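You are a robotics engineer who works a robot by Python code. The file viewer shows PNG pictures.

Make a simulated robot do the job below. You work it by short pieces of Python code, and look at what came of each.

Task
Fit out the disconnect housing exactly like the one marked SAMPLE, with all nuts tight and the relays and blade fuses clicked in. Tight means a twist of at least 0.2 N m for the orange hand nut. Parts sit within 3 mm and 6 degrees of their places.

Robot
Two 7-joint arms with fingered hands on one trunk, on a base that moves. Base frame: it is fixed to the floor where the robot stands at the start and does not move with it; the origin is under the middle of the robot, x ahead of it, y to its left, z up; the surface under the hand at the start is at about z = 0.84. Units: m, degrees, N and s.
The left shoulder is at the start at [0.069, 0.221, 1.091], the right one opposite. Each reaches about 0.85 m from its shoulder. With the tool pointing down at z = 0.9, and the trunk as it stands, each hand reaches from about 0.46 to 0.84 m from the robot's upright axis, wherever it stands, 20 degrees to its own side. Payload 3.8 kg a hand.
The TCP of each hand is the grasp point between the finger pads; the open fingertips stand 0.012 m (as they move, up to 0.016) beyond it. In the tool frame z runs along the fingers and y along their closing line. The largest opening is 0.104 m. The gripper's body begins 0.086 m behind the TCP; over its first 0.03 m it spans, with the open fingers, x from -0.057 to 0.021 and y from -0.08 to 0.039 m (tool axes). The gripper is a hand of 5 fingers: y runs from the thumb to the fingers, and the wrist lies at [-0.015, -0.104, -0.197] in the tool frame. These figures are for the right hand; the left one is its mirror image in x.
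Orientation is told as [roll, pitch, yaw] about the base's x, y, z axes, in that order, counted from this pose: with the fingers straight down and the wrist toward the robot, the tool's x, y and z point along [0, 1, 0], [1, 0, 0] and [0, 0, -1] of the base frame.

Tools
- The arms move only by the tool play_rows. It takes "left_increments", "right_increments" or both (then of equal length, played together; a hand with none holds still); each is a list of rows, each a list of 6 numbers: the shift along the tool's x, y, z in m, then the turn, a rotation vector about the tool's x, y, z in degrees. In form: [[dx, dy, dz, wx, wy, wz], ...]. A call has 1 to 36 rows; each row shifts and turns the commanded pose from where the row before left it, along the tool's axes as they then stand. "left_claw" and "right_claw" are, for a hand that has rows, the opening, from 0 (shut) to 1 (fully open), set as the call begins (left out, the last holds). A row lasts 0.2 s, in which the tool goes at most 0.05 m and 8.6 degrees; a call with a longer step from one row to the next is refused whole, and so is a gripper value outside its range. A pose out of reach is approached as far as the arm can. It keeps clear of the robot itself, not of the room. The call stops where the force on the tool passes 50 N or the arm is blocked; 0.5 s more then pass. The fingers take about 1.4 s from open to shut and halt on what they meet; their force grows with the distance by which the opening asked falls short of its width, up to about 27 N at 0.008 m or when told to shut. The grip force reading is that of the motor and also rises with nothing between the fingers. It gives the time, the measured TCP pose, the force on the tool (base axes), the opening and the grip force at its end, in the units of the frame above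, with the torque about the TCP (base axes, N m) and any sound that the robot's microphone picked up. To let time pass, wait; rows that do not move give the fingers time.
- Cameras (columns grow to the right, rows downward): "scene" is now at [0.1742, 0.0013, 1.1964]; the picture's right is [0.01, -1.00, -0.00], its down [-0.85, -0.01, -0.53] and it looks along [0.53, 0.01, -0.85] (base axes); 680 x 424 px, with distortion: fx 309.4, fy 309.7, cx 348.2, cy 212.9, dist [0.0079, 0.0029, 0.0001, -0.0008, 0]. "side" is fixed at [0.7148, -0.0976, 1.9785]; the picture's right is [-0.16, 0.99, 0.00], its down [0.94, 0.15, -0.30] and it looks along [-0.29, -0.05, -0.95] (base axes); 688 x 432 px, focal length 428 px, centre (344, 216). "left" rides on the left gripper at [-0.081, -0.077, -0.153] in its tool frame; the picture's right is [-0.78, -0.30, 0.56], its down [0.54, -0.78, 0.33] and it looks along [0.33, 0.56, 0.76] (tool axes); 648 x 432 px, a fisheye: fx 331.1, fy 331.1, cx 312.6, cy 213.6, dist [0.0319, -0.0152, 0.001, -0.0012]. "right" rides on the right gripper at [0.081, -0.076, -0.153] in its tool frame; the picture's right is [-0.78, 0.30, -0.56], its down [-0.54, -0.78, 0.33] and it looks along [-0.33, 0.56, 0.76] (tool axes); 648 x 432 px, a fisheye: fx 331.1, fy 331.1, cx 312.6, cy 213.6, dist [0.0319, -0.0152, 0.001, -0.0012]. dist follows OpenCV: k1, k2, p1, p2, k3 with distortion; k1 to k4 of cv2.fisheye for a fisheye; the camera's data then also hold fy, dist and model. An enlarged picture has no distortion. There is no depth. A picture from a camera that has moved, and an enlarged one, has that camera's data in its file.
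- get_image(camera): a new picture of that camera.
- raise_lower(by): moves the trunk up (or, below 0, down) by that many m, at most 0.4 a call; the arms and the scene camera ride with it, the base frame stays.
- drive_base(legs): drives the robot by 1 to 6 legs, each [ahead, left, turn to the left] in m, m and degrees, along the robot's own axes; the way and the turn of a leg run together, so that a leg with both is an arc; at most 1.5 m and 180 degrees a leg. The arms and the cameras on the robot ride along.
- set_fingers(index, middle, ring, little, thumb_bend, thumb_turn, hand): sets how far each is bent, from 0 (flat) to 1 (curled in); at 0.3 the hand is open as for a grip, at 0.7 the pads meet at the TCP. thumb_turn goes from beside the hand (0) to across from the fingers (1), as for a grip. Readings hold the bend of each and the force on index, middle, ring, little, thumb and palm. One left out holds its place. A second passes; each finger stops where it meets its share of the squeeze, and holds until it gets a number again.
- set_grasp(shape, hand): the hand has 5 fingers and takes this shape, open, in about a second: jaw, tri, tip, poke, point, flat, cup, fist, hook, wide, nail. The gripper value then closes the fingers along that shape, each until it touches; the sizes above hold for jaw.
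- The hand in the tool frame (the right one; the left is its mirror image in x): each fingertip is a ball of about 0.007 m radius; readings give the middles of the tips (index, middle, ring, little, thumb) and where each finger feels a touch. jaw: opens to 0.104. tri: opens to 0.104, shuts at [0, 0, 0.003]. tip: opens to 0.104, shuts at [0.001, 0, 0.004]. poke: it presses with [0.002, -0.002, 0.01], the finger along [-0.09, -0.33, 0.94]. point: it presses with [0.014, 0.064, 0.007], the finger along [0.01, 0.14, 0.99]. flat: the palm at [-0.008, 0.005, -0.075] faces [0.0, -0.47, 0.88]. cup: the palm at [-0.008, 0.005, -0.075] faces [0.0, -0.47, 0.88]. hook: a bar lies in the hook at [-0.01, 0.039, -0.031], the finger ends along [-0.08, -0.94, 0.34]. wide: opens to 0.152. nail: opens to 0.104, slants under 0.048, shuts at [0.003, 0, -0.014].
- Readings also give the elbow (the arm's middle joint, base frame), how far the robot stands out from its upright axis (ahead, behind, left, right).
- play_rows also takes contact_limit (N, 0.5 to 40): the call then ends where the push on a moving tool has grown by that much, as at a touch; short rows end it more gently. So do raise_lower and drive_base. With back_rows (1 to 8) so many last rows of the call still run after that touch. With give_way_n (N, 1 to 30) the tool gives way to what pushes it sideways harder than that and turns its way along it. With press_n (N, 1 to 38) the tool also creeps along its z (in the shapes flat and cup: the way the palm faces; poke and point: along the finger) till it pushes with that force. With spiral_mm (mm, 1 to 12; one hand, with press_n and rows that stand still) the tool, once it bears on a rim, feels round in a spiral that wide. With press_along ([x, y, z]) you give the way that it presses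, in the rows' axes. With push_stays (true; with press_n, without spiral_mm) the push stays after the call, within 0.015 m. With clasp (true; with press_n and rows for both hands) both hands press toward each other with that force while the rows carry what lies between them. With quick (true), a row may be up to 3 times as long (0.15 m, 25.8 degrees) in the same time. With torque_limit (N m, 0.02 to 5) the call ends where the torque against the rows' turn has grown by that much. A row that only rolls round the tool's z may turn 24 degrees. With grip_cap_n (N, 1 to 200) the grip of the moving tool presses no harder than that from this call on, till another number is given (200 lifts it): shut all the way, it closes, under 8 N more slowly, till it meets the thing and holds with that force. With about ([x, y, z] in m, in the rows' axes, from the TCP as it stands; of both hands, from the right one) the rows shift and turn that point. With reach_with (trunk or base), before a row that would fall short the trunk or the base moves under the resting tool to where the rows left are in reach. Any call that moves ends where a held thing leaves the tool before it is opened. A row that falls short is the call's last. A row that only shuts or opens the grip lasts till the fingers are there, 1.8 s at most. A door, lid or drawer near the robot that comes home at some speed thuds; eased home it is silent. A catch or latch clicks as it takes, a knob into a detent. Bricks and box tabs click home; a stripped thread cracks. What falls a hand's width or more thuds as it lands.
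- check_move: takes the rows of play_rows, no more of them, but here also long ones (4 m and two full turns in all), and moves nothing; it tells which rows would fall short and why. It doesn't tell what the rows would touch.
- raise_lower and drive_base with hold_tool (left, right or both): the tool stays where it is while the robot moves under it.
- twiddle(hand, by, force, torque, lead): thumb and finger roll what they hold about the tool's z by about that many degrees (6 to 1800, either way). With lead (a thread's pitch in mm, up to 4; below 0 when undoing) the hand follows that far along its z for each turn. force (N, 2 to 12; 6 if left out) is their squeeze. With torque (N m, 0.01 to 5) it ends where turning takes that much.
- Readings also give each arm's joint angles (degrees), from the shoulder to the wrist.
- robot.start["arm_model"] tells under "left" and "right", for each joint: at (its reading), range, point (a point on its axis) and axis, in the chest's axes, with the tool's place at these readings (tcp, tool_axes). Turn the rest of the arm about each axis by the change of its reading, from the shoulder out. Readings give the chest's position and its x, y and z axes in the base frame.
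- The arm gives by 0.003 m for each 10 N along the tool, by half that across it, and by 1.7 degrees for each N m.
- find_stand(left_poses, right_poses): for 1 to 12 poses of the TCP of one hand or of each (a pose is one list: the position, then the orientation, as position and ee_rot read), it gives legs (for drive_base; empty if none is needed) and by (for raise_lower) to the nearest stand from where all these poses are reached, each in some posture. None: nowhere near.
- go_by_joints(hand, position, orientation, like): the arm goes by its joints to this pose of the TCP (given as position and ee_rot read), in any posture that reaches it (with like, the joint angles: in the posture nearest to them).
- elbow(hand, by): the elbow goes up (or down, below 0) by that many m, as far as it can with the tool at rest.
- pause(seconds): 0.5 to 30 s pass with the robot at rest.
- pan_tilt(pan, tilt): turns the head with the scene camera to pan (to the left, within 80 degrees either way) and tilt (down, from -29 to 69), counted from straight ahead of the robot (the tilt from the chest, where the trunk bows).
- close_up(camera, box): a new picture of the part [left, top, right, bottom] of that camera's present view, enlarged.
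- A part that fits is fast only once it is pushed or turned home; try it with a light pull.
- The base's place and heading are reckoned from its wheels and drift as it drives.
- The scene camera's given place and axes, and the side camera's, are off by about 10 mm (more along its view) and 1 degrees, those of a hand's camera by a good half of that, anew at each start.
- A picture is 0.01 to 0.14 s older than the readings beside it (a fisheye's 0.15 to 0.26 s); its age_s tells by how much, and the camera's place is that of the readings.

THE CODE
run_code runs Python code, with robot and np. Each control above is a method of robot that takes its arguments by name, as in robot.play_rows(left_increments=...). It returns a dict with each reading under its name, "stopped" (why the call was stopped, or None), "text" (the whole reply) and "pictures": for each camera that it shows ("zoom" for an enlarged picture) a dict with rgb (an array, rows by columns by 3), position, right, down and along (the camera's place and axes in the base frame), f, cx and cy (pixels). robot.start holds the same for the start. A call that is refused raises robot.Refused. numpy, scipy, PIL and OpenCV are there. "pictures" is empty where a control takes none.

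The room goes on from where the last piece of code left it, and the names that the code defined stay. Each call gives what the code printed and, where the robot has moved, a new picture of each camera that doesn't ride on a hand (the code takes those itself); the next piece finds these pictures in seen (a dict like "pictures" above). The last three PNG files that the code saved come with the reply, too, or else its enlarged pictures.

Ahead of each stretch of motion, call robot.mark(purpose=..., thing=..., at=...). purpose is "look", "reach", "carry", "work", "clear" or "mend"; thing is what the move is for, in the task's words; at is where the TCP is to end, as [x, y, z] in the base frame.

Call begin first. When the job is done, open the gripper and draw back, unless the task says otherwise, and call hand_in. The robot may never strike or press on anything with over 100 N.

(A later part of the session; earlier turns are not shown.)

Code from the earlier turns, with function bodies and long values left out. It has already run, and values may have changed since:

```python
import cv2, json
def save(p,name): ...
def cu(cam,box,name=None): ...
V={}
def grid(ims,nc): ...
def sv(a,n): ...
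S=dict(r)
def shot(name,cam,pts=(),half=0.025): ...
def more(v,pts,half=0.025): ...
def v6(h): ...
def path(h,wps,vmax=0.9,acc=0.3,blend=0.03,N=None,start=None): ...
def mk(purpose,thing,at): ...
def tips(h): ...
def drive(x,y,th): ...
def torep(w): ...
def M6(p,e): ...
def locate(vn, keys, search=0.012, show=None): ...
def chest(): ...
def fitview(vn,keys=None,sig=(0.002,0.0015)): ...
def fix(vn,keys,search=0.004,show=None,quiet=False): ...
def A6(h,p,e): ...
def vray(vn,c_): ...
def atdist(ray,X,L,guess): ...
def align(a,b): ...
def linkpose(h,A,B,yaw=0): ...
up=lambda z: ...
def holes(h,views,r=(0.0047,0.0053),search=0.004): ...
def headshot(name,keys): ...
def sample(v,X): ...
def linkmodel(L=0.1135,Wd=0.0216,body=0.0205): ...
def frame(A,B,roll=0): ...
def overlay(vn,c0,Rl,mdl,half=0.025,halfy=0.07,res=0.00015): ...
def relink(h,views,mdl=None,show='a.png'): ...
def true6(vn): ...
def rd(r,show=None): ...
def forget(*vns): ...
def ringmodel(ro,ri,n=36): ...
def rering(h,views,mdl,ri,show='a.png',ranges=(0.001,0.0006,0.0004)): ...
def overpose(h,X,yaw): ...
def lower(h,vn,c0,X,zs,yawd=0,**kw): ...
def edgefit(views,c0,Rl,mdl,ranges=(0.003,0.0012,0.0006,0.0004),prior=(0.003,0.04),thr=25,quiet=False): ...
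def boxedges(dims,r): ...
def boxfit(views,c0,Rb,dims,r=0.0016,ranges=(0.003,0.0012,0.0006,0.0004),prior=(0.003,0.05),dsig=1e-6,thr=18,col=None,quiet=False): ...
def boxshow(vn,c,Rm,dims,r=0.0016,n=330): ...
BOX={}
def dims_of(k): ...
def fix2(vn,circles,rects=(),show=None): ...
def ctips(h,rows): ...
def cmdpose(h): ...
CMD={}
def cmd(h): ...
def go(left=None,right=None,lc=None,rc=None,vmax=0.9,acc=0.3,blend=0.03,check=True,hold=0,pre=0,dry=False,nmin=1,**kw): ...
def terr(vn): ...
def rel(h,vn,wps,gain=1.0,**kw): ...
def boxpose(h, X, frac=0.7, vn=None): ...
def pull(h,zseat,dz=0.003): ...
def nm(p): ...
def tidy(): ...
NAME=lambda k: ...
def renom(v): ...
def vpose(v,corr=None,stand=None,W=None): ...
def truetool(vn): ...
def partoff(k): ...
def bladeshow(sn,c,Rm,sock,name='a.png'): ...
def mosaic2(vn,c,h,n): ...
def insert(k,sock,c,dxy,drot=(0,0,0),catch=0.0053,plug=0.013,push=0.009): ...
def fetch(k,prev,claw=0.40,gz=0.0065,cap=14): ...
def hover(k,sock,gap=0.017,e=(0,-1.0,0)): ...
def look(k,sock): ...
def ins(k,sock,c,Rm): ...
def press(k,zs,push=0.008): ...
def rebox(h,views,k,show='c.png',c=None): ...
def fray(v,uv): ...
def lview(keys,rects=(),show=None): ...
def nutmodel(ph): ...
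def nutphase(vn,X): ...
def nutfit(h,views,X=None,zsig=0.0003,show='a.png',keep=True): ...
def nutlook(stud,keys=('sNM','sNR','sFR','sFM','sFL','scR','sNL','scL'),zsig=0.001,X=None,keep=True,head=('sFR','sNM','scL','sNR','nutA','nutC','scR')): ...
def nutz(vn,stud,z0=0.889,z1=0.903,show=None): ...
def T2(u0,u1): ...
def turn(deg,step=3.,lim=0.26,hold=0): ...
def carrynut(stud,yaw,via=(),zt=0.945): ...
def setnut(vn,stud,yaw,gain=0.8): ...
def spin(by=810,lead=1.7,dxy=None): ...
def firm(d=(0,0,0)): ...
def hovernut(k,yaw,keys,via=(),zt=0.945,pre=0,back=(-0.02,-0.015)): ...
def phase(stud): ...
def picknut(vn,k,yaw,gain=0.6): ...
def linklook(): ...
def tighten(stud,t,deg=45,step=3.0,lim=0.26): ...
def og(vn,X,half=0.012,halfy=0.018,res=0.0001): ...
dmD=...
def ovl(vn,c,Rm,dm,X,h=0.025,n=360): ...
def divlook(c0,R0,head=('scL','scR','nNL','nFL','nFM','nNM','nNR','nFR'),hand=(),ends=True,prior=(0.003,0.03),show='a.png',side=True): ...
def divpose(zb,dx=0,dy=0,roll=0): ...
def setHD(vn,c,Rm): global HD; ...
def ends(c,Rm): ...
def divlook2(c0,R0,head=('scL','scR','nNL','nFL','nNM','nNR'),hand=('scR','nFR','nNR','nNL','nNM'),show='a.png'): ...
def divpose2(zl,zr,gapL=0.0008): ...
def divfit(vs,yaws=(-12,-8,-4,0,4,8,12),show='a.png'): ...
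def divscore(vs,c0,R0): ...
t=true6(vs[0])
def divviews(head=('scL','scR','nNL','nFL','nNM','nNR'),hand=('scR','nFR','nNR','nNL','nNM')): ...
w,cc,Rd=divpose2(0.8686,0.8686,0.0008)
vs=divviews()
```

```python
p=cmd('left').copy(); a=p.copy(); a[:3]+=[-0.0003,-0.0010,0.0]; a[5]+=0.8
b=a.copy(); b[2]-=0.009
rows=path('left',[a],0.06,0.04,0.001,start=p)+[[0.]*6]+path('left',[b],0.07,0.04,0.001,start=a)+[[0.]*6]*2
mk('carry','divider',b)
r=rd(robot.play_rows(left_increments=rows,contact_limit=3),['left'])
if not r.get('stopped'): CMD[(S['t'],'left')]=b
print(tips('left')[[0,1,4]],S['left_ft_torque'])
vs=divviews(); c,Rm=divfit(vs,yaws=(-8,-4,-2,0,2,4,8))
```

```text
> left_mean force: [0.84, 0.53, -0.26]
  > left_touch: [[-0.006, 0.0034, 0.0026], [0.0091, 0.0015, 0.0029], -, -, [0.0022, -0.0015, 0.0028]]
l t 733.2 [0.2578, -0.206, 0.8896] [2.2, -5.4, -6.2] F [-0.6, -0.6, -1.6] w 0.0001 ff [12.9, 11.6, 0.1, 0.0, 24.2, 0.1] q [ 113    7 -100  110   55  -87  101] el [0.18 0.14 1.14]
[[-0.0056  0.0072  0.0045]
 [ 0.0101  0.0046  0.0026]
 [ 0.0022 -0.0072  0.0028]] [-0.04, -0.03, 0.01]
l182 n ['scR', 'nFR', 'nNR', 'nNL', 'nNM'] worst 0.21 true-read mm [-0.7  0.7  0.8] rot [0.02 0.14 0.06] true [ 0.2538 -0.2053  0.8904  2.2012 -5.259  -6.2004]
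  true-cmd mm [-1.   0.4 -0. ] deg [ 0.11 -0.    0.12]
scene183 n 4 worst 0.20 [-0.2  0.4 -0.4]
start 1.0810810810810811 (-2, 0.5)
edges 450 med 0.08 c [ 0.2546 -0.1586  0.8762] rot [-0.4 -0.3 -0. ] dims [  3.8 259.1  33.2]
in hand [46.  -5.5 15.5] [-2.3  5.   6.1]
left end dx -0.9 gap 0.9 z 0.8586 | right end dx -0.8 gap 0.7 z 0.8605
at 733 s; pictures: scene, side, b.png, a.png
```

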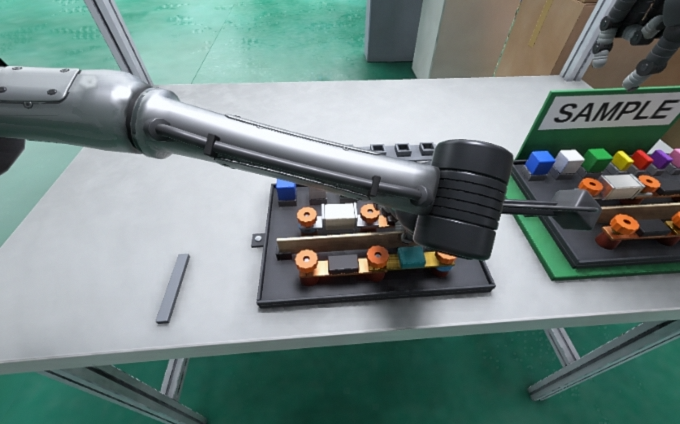

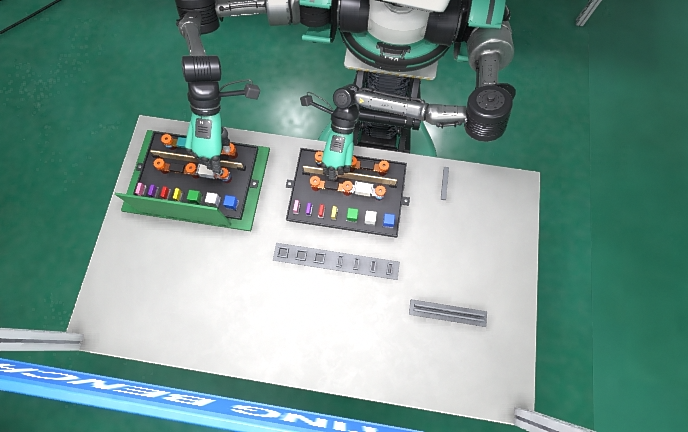

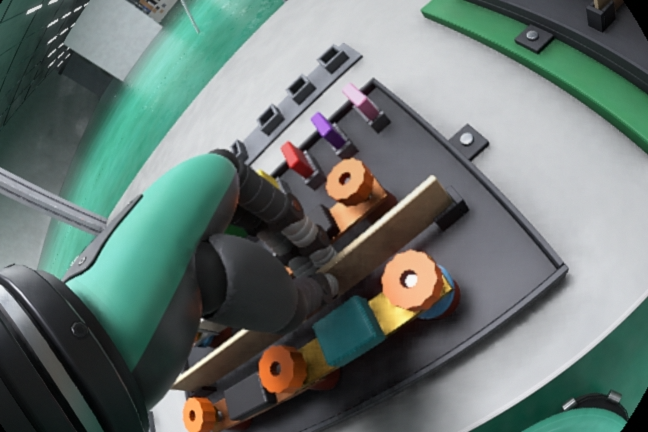

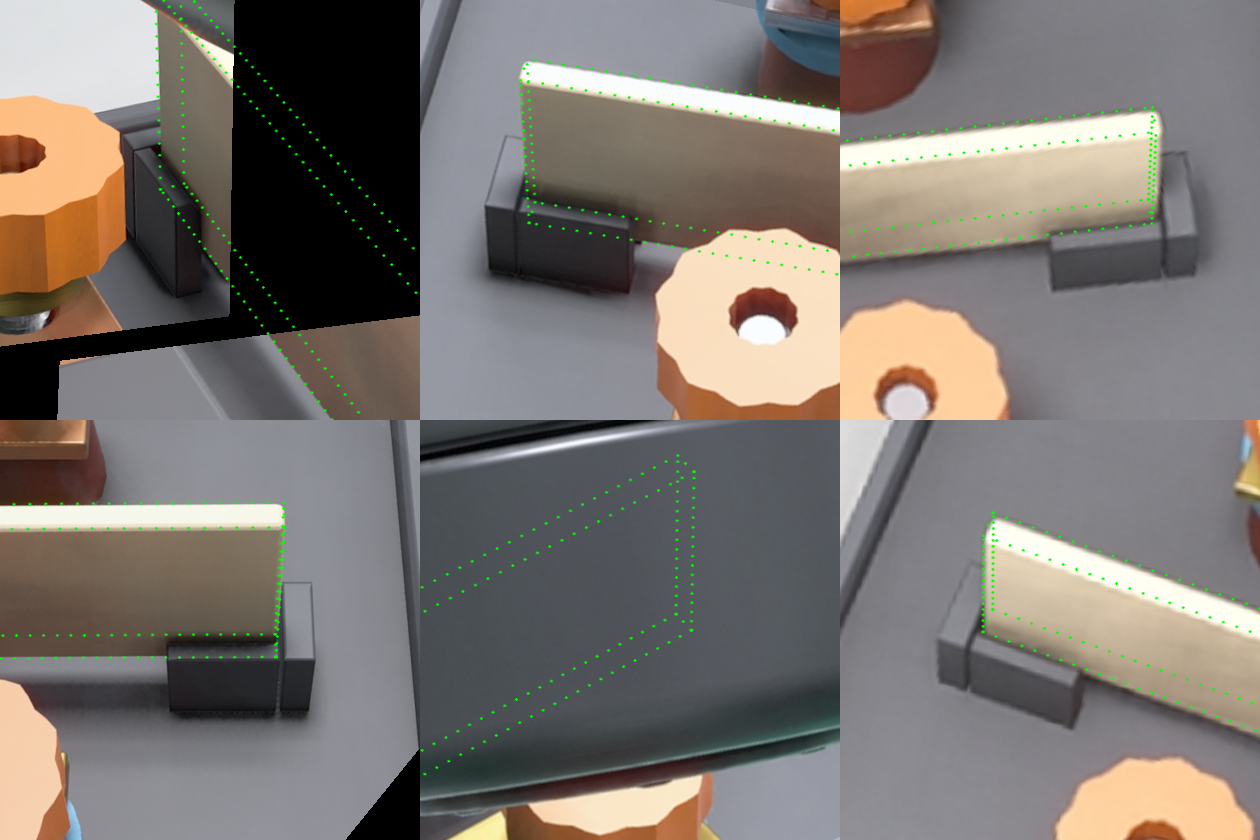

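```python
p=cmd('left').copy(); a=p.copy(); a[:3]+=[0.0007,0,-0.003]; b=a.copy(); b[2]=p[2]-0.0105
mk('carry','divider',b)
go(left=[a,b],vmax=0.08,acc=0.04,blend=0.001,contact_limit=4,hold=2)
print(S['left_ft_torque'])
vs=divviews(); c,Rm=divfit(vs,yaws=(-2,0,2))
```

```text
STOPPED: stopped in row 6 (left hand): the force on the tool changed by as much as was asked; the commanded pose now lies on the row's line, as far along as the tool got
  > left_touch: [[-0.0059, 0.0016, 0.0028], [0.0088, 0.0011, 0.0023], -, -, [0.0021, -0.0015, 0.0025]]
l t 734.9 [0.2569, -0.2067, 0.8818] [2.3, -5.5, -6.2] F [-1.3, 0.6, -0.1] w 0.0001 ff [12.3, 15.7, 0.1, 0.1, 24.7, 0.1] q [ 112    7 -101  110   54  -86  101] el [0.17 0.13 1.14]
[-0.01, -0.07, -0.03]
l185 n ['scR', 'nFR', 'nNR', 'nNL', 'nNM'] worst 0.19 true-read mm [0.3 0.3 0.1] rot [-0.03  0.12  0.04] true [ 0.2539 -0.2064  0.8819  2.2547 -5.384  -6.2092]
  true-cmd mm [-2.1 -0.1  0.4] deg [0.02 0.12 0.01]
scene186 n 4 worst 0.24 [-0.2  0.4 -0.4]
start 1.009009009009009 (-2, 0.5)
edges 433 med 0.17 c [ 0.2548 -0.1595  0.8676] rot [-0.3 -2.   0.1] dims [  3.8 259.1  33.2]
in hand [46.1 -5.5 15.8] [-2.1  3.5  6.2]
left end dx -0.5 gap 1.7 z 0.8503 | right end dx 0.1 gap -0.1 z 0.8516
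at 735 s; pictures: scene, side, b.png, a.png
```

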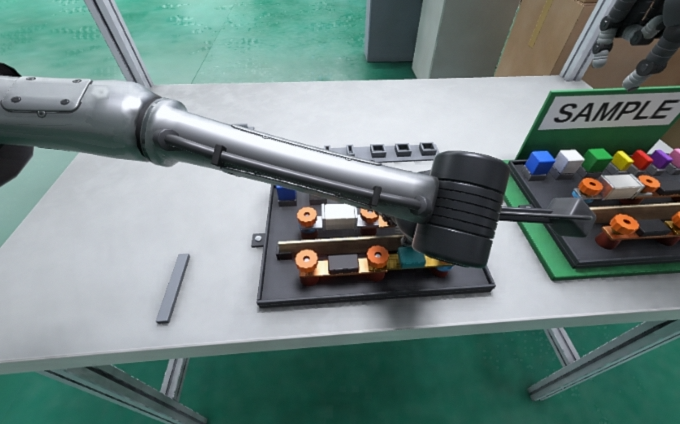

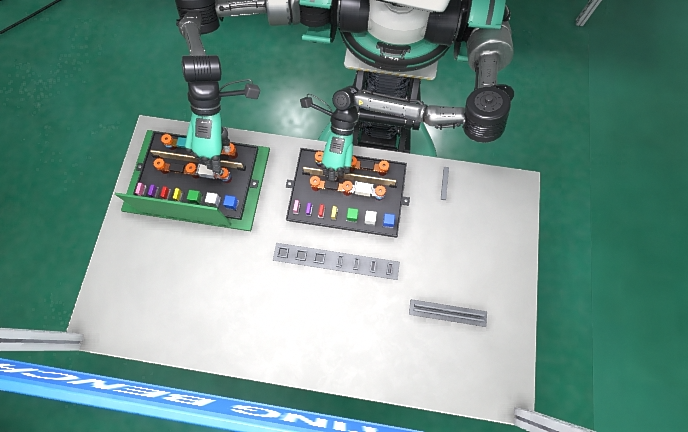

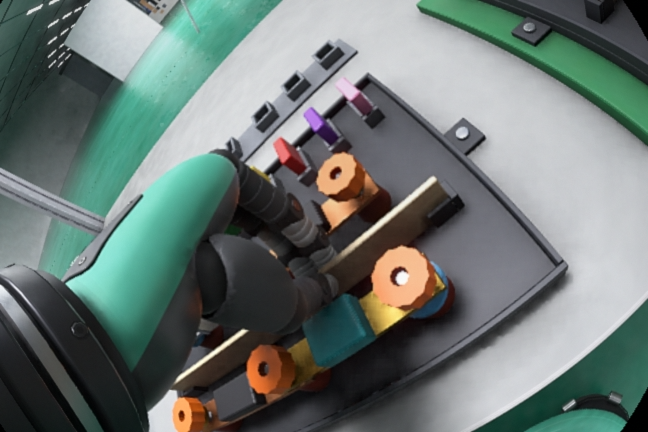

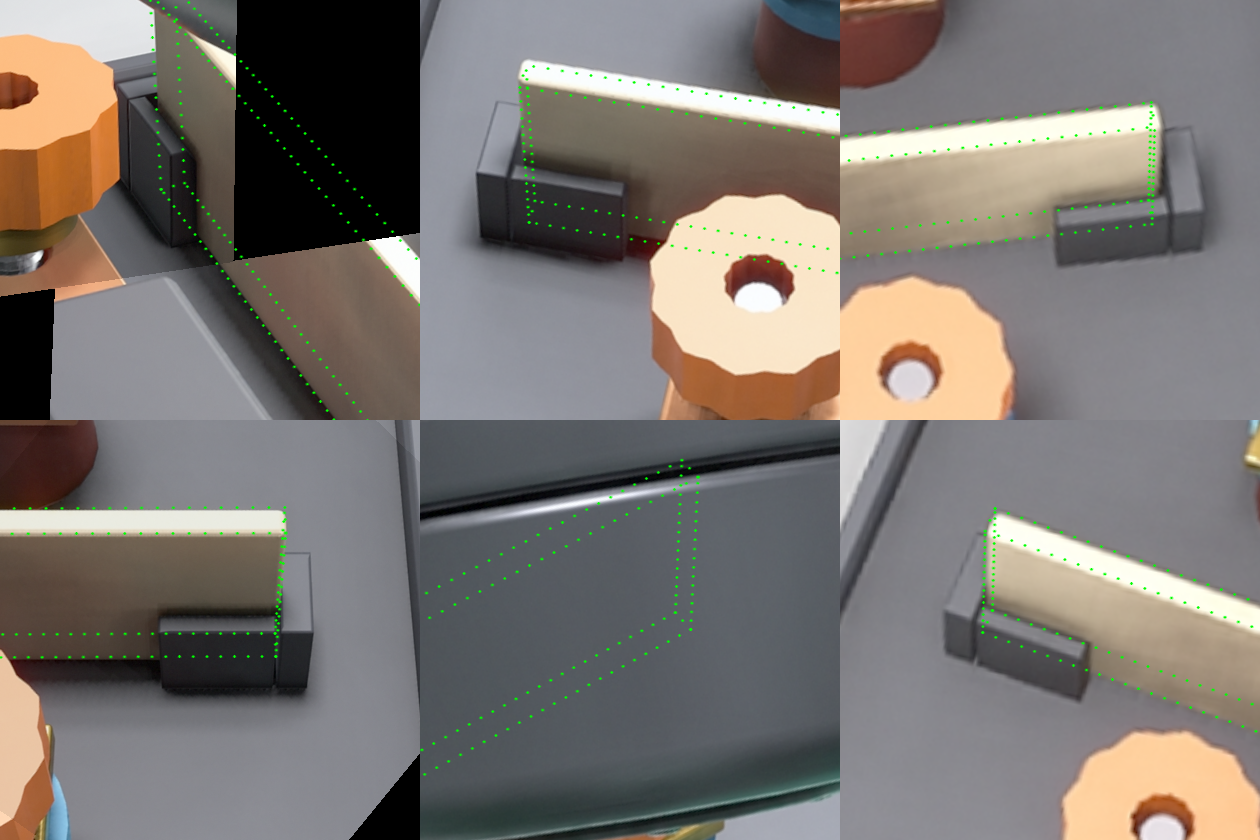

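```python
p=cmd('left').copy(); a=p.copy(); a[2]+=0.02; b=p.copy(); b[2]=0.935
mk('clear','divider',b)
go(left=[a,b],lc=0.095,pre=3,vmax=0.5,acc=0.15,blend=0.005)
fin=M6([0.30,0.14,1.05],-15); mk('clear','disconnect housing',fin)
m_=b.copy(); m_[:3]+=[0.015,0.05,0.055]; m_[3:5]*=0.6
pr=cmd('right').copy(); pr[:3]+=[-0.02,0,0.01]
go(left=[m_,fin],right=[pr],lc=1.0,rc=1.0,blend=0.04,hold=1)
sF=nm('scene'); headshot(sF,['scL','scR','nNL','nFL','nNM','nNR','nFM','nFR']); dF=nm('side'); shot(dF,'side')
cu('scene',[245,165,505,320],'a.png'); cu('side',[280,140,420,245],'b.png'); cu('side',[120,120,275,235],'c.png')
```

```text
l t 738.0 [0.2593, -0.207, 0.9361] [2.3, -5.3, -6.3] F [0.1, -0.3, -0.6] w 0.0114 ff [0.0, 0.0, 0.0, 0.1, 0.0, 0.0] q [116   8 -95 110  60 -89  97] el [0.17 0.14 1.16]
l t 740.9 [0.3024, 0.1406, 1.0495] [0.0, 0.0, -14.8] F [0.3, 0.1, -0.4] w 0.0976 ff [0.0, 0.0, 0.0, 0.1, 0.0, 0.0] q [118  73 -79 120  87 -79  35] el [-0.01  0.4   1.13]
r t 740.9 [0.3247, -0.4424, 1.0793] [0.2, 0.1, 0.0] F [0.1, 0.2, 0.3] w 0.0982 ff [0.1, 0.0, 0.0, 0.0, 0.0, 0.0] q [ 112   78  -70  108  -97   86 -151] el [-0.04 -0.59  1.12]
scene188 n 8 worst 0.20 [ 0.1  0.2 -0.1]
at 745 s; pictures: scene, side, a.png, b.png, c.png
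```

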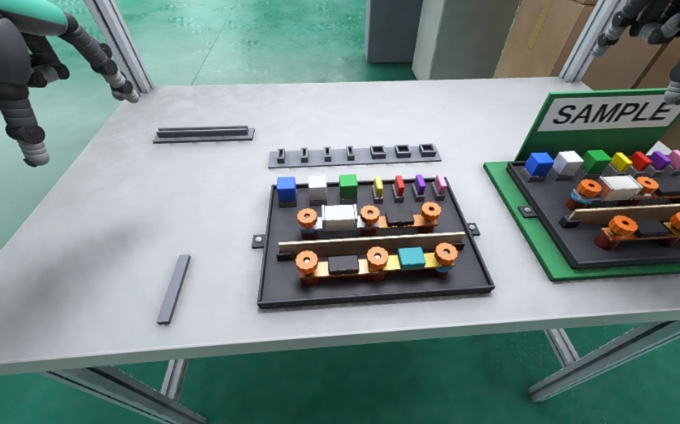

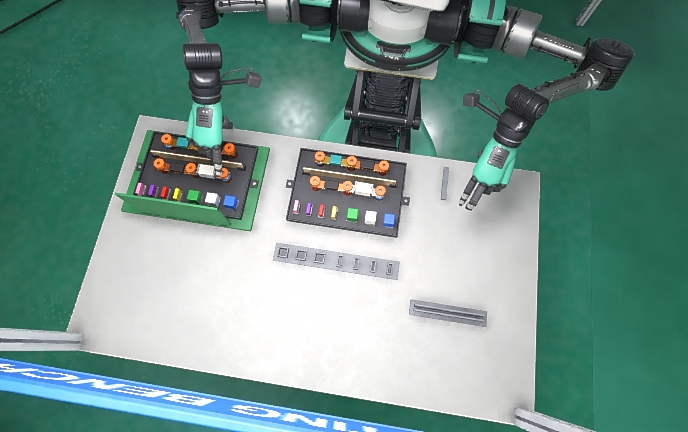

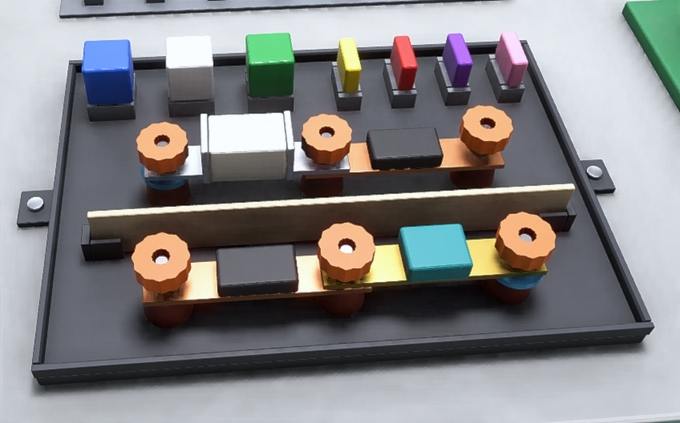

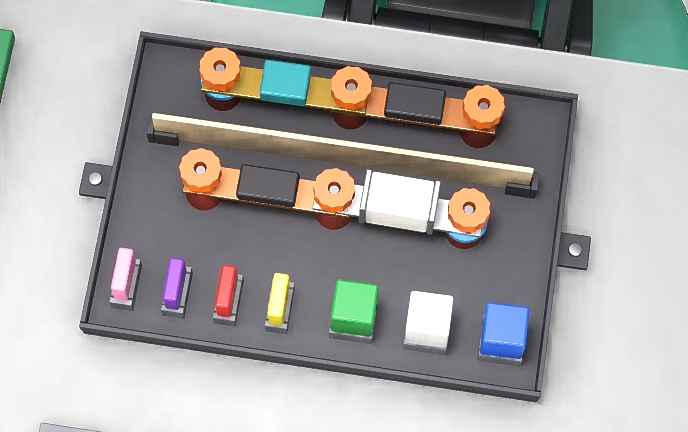

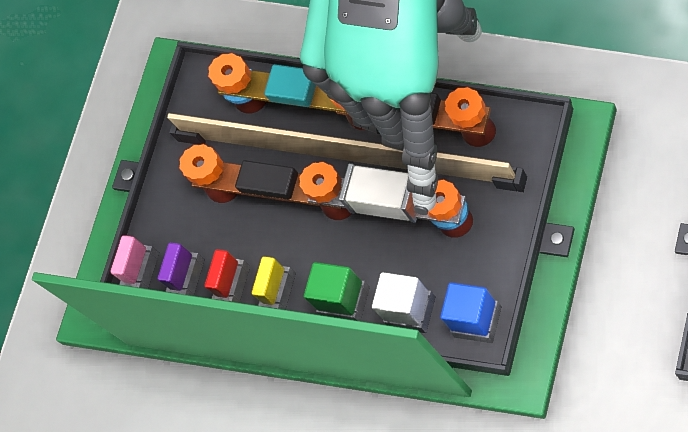

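```python
sF=nm('scene'); headshot(sF,['scL','scR','nNL','nFL','nNM','nNR','nFM','nFR']); dF=nm('side'); shot(dF,'side')
c0=np.array([0.2555,-0.1587,0.867])
for v_ in(sF,dF): more(V[v_],[c0+[0,y,0] for y in(-0.118,-0.07,-0.02,0.03,0.08,0.118)],0.032)
c,Rm,dm=boxfit([sF,dF],c0,np.eye(3),dmD,r=0.0003,ranges=(0.003,0.0012,0.0006,0.0004),dsig=1e-6,prior=(0.003,0.03),col=(200,175,120),thr=8); ends(c,Rm); print('top',c[2]+dm[2]/2)
for s_ in('sFL','sFM','sFR','sNL','sNM','sNR'): nutz(sF,s_,0.894,0.901)
a=cu('scene',[270,232,310,268])['rgb']; b=cu('scene',[552,198,592,234])['rgb']
a2=cu('side',[382,178,398,192])['rgb']; b2=cu('side',[226,152,242,166])['rgb']
g=lambda im:cv2.resize(np.clip(255*(im/255.)**0.7,0,255).astype(np.uint8),(480,430))
sv(grid([g(a),g(b),g(a2),g(b2)],2),'a.png')
a=cu('scene',[270,170,455,212])['rgb']; b=cu('scene',[515,135,679,185])['rgb']; sv(np.vstack([a,b]),'b.png')
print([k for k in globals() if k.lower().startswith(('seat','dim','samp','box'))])
```

```text
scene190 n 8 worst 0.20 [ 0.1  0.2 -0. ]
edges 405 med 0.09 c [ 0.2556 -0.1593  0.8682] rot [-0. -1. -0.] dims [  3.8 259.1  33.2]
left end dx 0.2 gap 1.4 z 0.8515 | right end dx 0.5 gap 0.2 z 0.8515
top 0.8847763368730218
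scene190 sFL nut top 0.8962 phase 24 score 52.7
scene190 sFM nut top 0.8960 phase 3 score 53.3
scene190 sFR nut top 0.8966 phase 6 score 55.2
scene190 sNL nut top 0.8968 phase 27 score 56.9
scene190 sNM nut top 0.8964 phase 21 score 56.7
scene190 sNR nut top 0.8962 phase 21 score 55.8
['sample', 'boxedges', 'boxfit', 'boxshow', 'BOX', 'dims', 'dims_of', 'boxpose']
at 764 s; pictures: a.png, b.png
```

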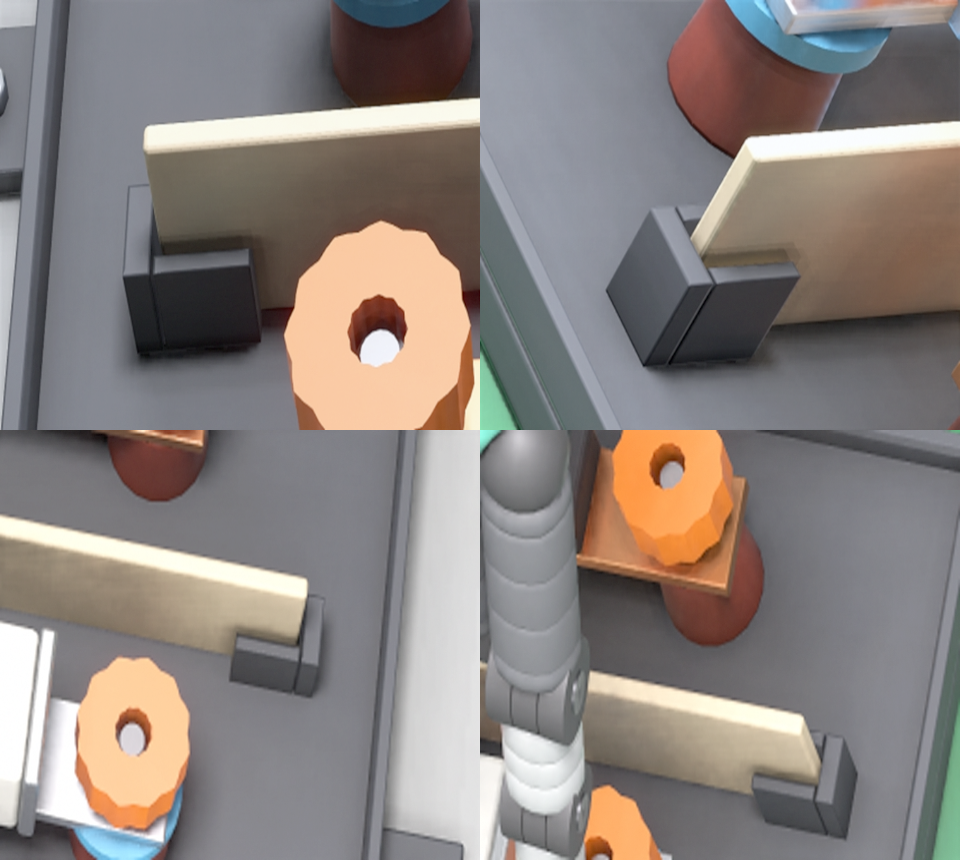

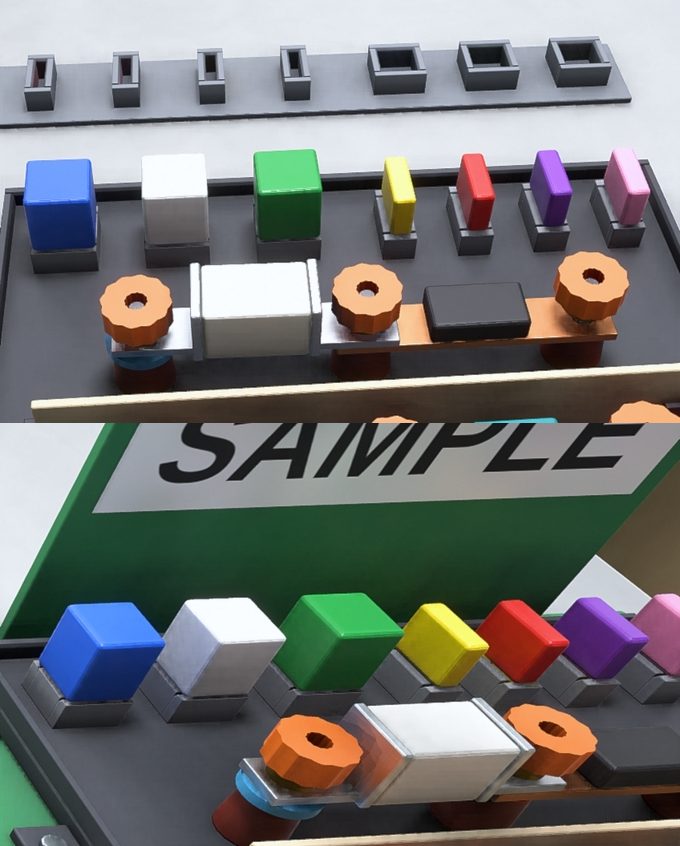

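```python
import time
def two(cam,box):
    a=cu(cam,box)['rgb'].astype(float); time.sleep(0.7); b=cu(cam,box)['rgb'].astype(float)
    d=np.abs(cv2.GaussianBlur(a,(0,0),1.2)-cv2.GaussianBlur(b,(0,0),1.2)).mean(2); print(cam,'max diff %.1f'%d.max()); return np.clip(0.35*a+d[...,None]*6,0,255).astype(np.uint8)
sv(two('scene',[245,165,505,320]),'a.png'); sv(two('side',[100,0,660,352]),'b.png')
print(BOX if isinstance(BOX,dict) else type(BOX))
```

```text
scene max diff 7.9
side max diff 6.8
{'red': (array([ 0.4928, -0.0141,  0.8686]), array([[ 1.    ,  0.0035,  0.0039],
       [-0.0036,  0.9999,  0.0129],
       [-0.0039, -0.0129,  0.9999]]), array([0.0292, 0.0094, 0.0219])), 'pink': (array([ 0.4926, -0.0588,  0.8683]), array([[ 1.    ,  0.0056, -0.0002],
       [-0.0056,  1.    ,  0.0023],
       [ 0.0002, -0.0023,  1.    ]]), array([0.0289, 0.0098, 0.0228])), 'yellow': (array([ 0.4939, -0.1042,  0.8669]), array([[ 1.    , -0.0041, -0.002 ],
       [ 0.0042,  0.9998,  0.0186],
       [ 0.0019, -0.0186,  0.9998]]), array([0.0281, 0.0097, 0.0238])), 'purple': (array([ 0.4929, -0.149 ,  0.8684]), array([[ 1.    ,  0.0001,  0.0044],
       [-0.0001,  1.    ,  0.0025],
       [-0.0044, -0.0025,  1.    ]]), array([0.0293, 0.0092, 0.0215])), 'blue': (array([ 0.4926, -0.2037,  0.872 ]), array([[ 1.    , -0.0005,  0.0081],
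       [ 0.0006,  1.    , -0.0065],
       [-0.0081,  0.0065,  0.9999]]), array([0.0275, 0.0274, 0.0304])), 'green': (array([ 0.4927, -0.2538,  0.8724]), array([[ 1.    , -0.0021,  0.001 ],
       [ 0.0021,  1.    ,  0.0002],
       [-0.001 , -0.0001,  1.    ]]), array([0.0272, 0.0273, 0.0295])), 'white': (array([ 0.4927, -0.3037,  0.8723]), array([[ 1.    ,  0.0017,  0.0012],
       [-0.0017,  1.    , -0.003 ],
       [-0.0012,  0.003 ,  1.    ]]), array([0.0276, 0.0276, 0.0299]))}
at 768 s; pictures: a.png, b.png
```

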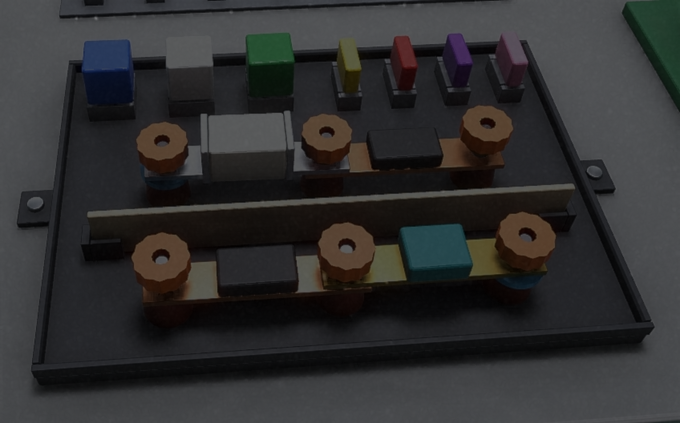

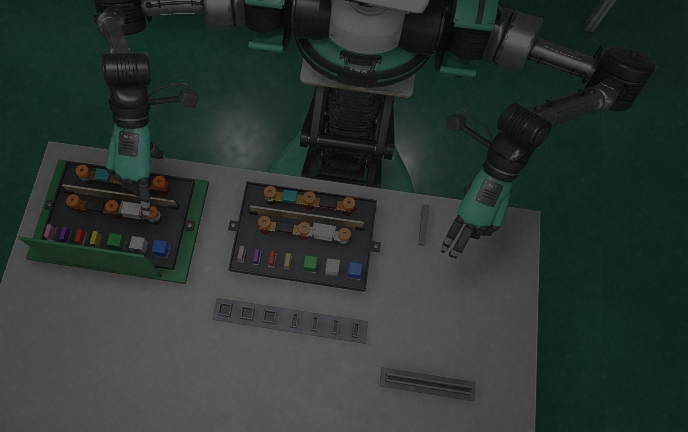

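```python
def seq(cam,box,n=5):
    ims=[]
    for i in range(n):
        r=robot.close_up(camera=cam,box=box); ims.append(r['pictures']['zoom']['rgb'].astype(np.float32)); time.sleep(0.13)
    A=np.array([cv2.GaussianBlur(i,(0,0),1.5) for i in ims]); A/=A.mean((1,2,3),keepdims=True)/A.mean(); sd=A.std(0).mean(2); print(cam,box,'max sd %.1f'%sd.max(),'med %.2f'%np.median(sd))
    return cv2.resize(np.clip(0.3*ims[0]+sd[...,None]*20,0,255).astype(np.uint8),(450,300))
ims=[seq('scene',[270,232,330,270]),seq('scene',[420,222,480,260]),seq('side',[360,165,420,205]),seq('left',[200,100,500,400]),seq('right',[150,100,450,400]),seq('scene',[280,195,400,285])]
sv(grid(ims,3),'a.png')
```

```text
scene [270, 232, 330, 270] max sd 2.9 med 0.19
scene [420, 222, 480, 260] max sd 1.8 med 0.19
side [360, 165, 420, 205] max sd 0.5 med 0.19
left [200, 100, 500, 400] max sd 3.3 med 0.28
right [150, 100, 450, 400] max sd 3.6 med 0.22
scene [280, 195, 400, 285] max sd 3.1 med 0.19
at 780 s; pictures: a.png
```

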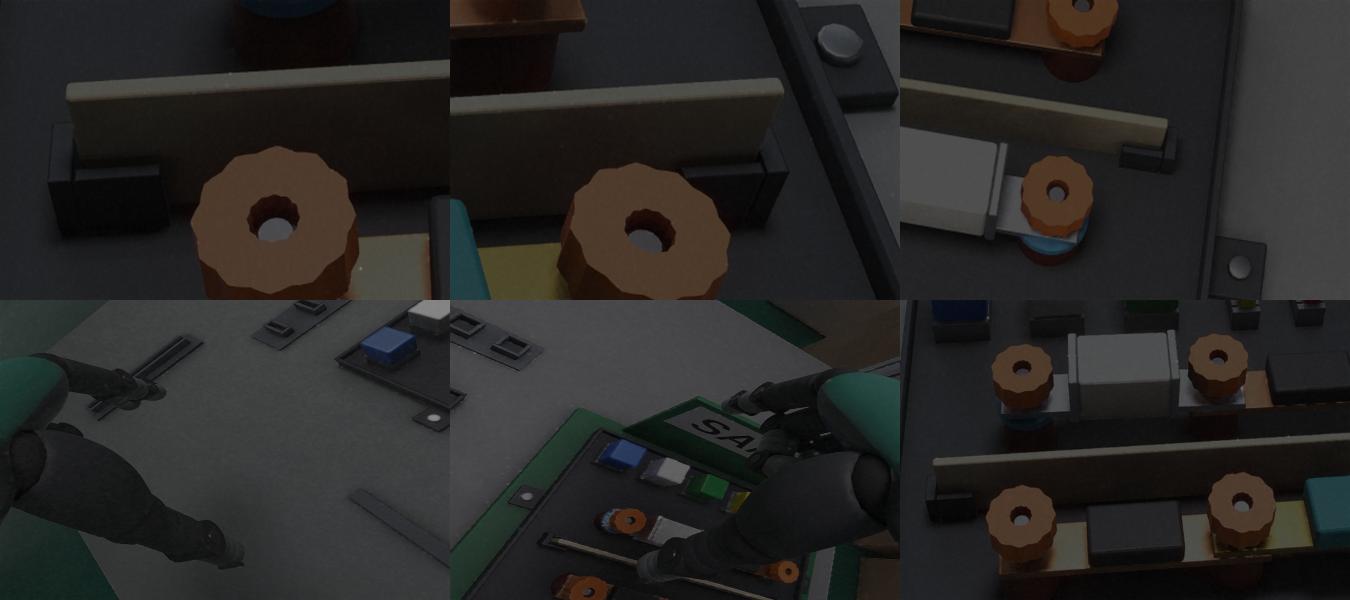

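Request:
hand_in()

```text
Handed in.
```

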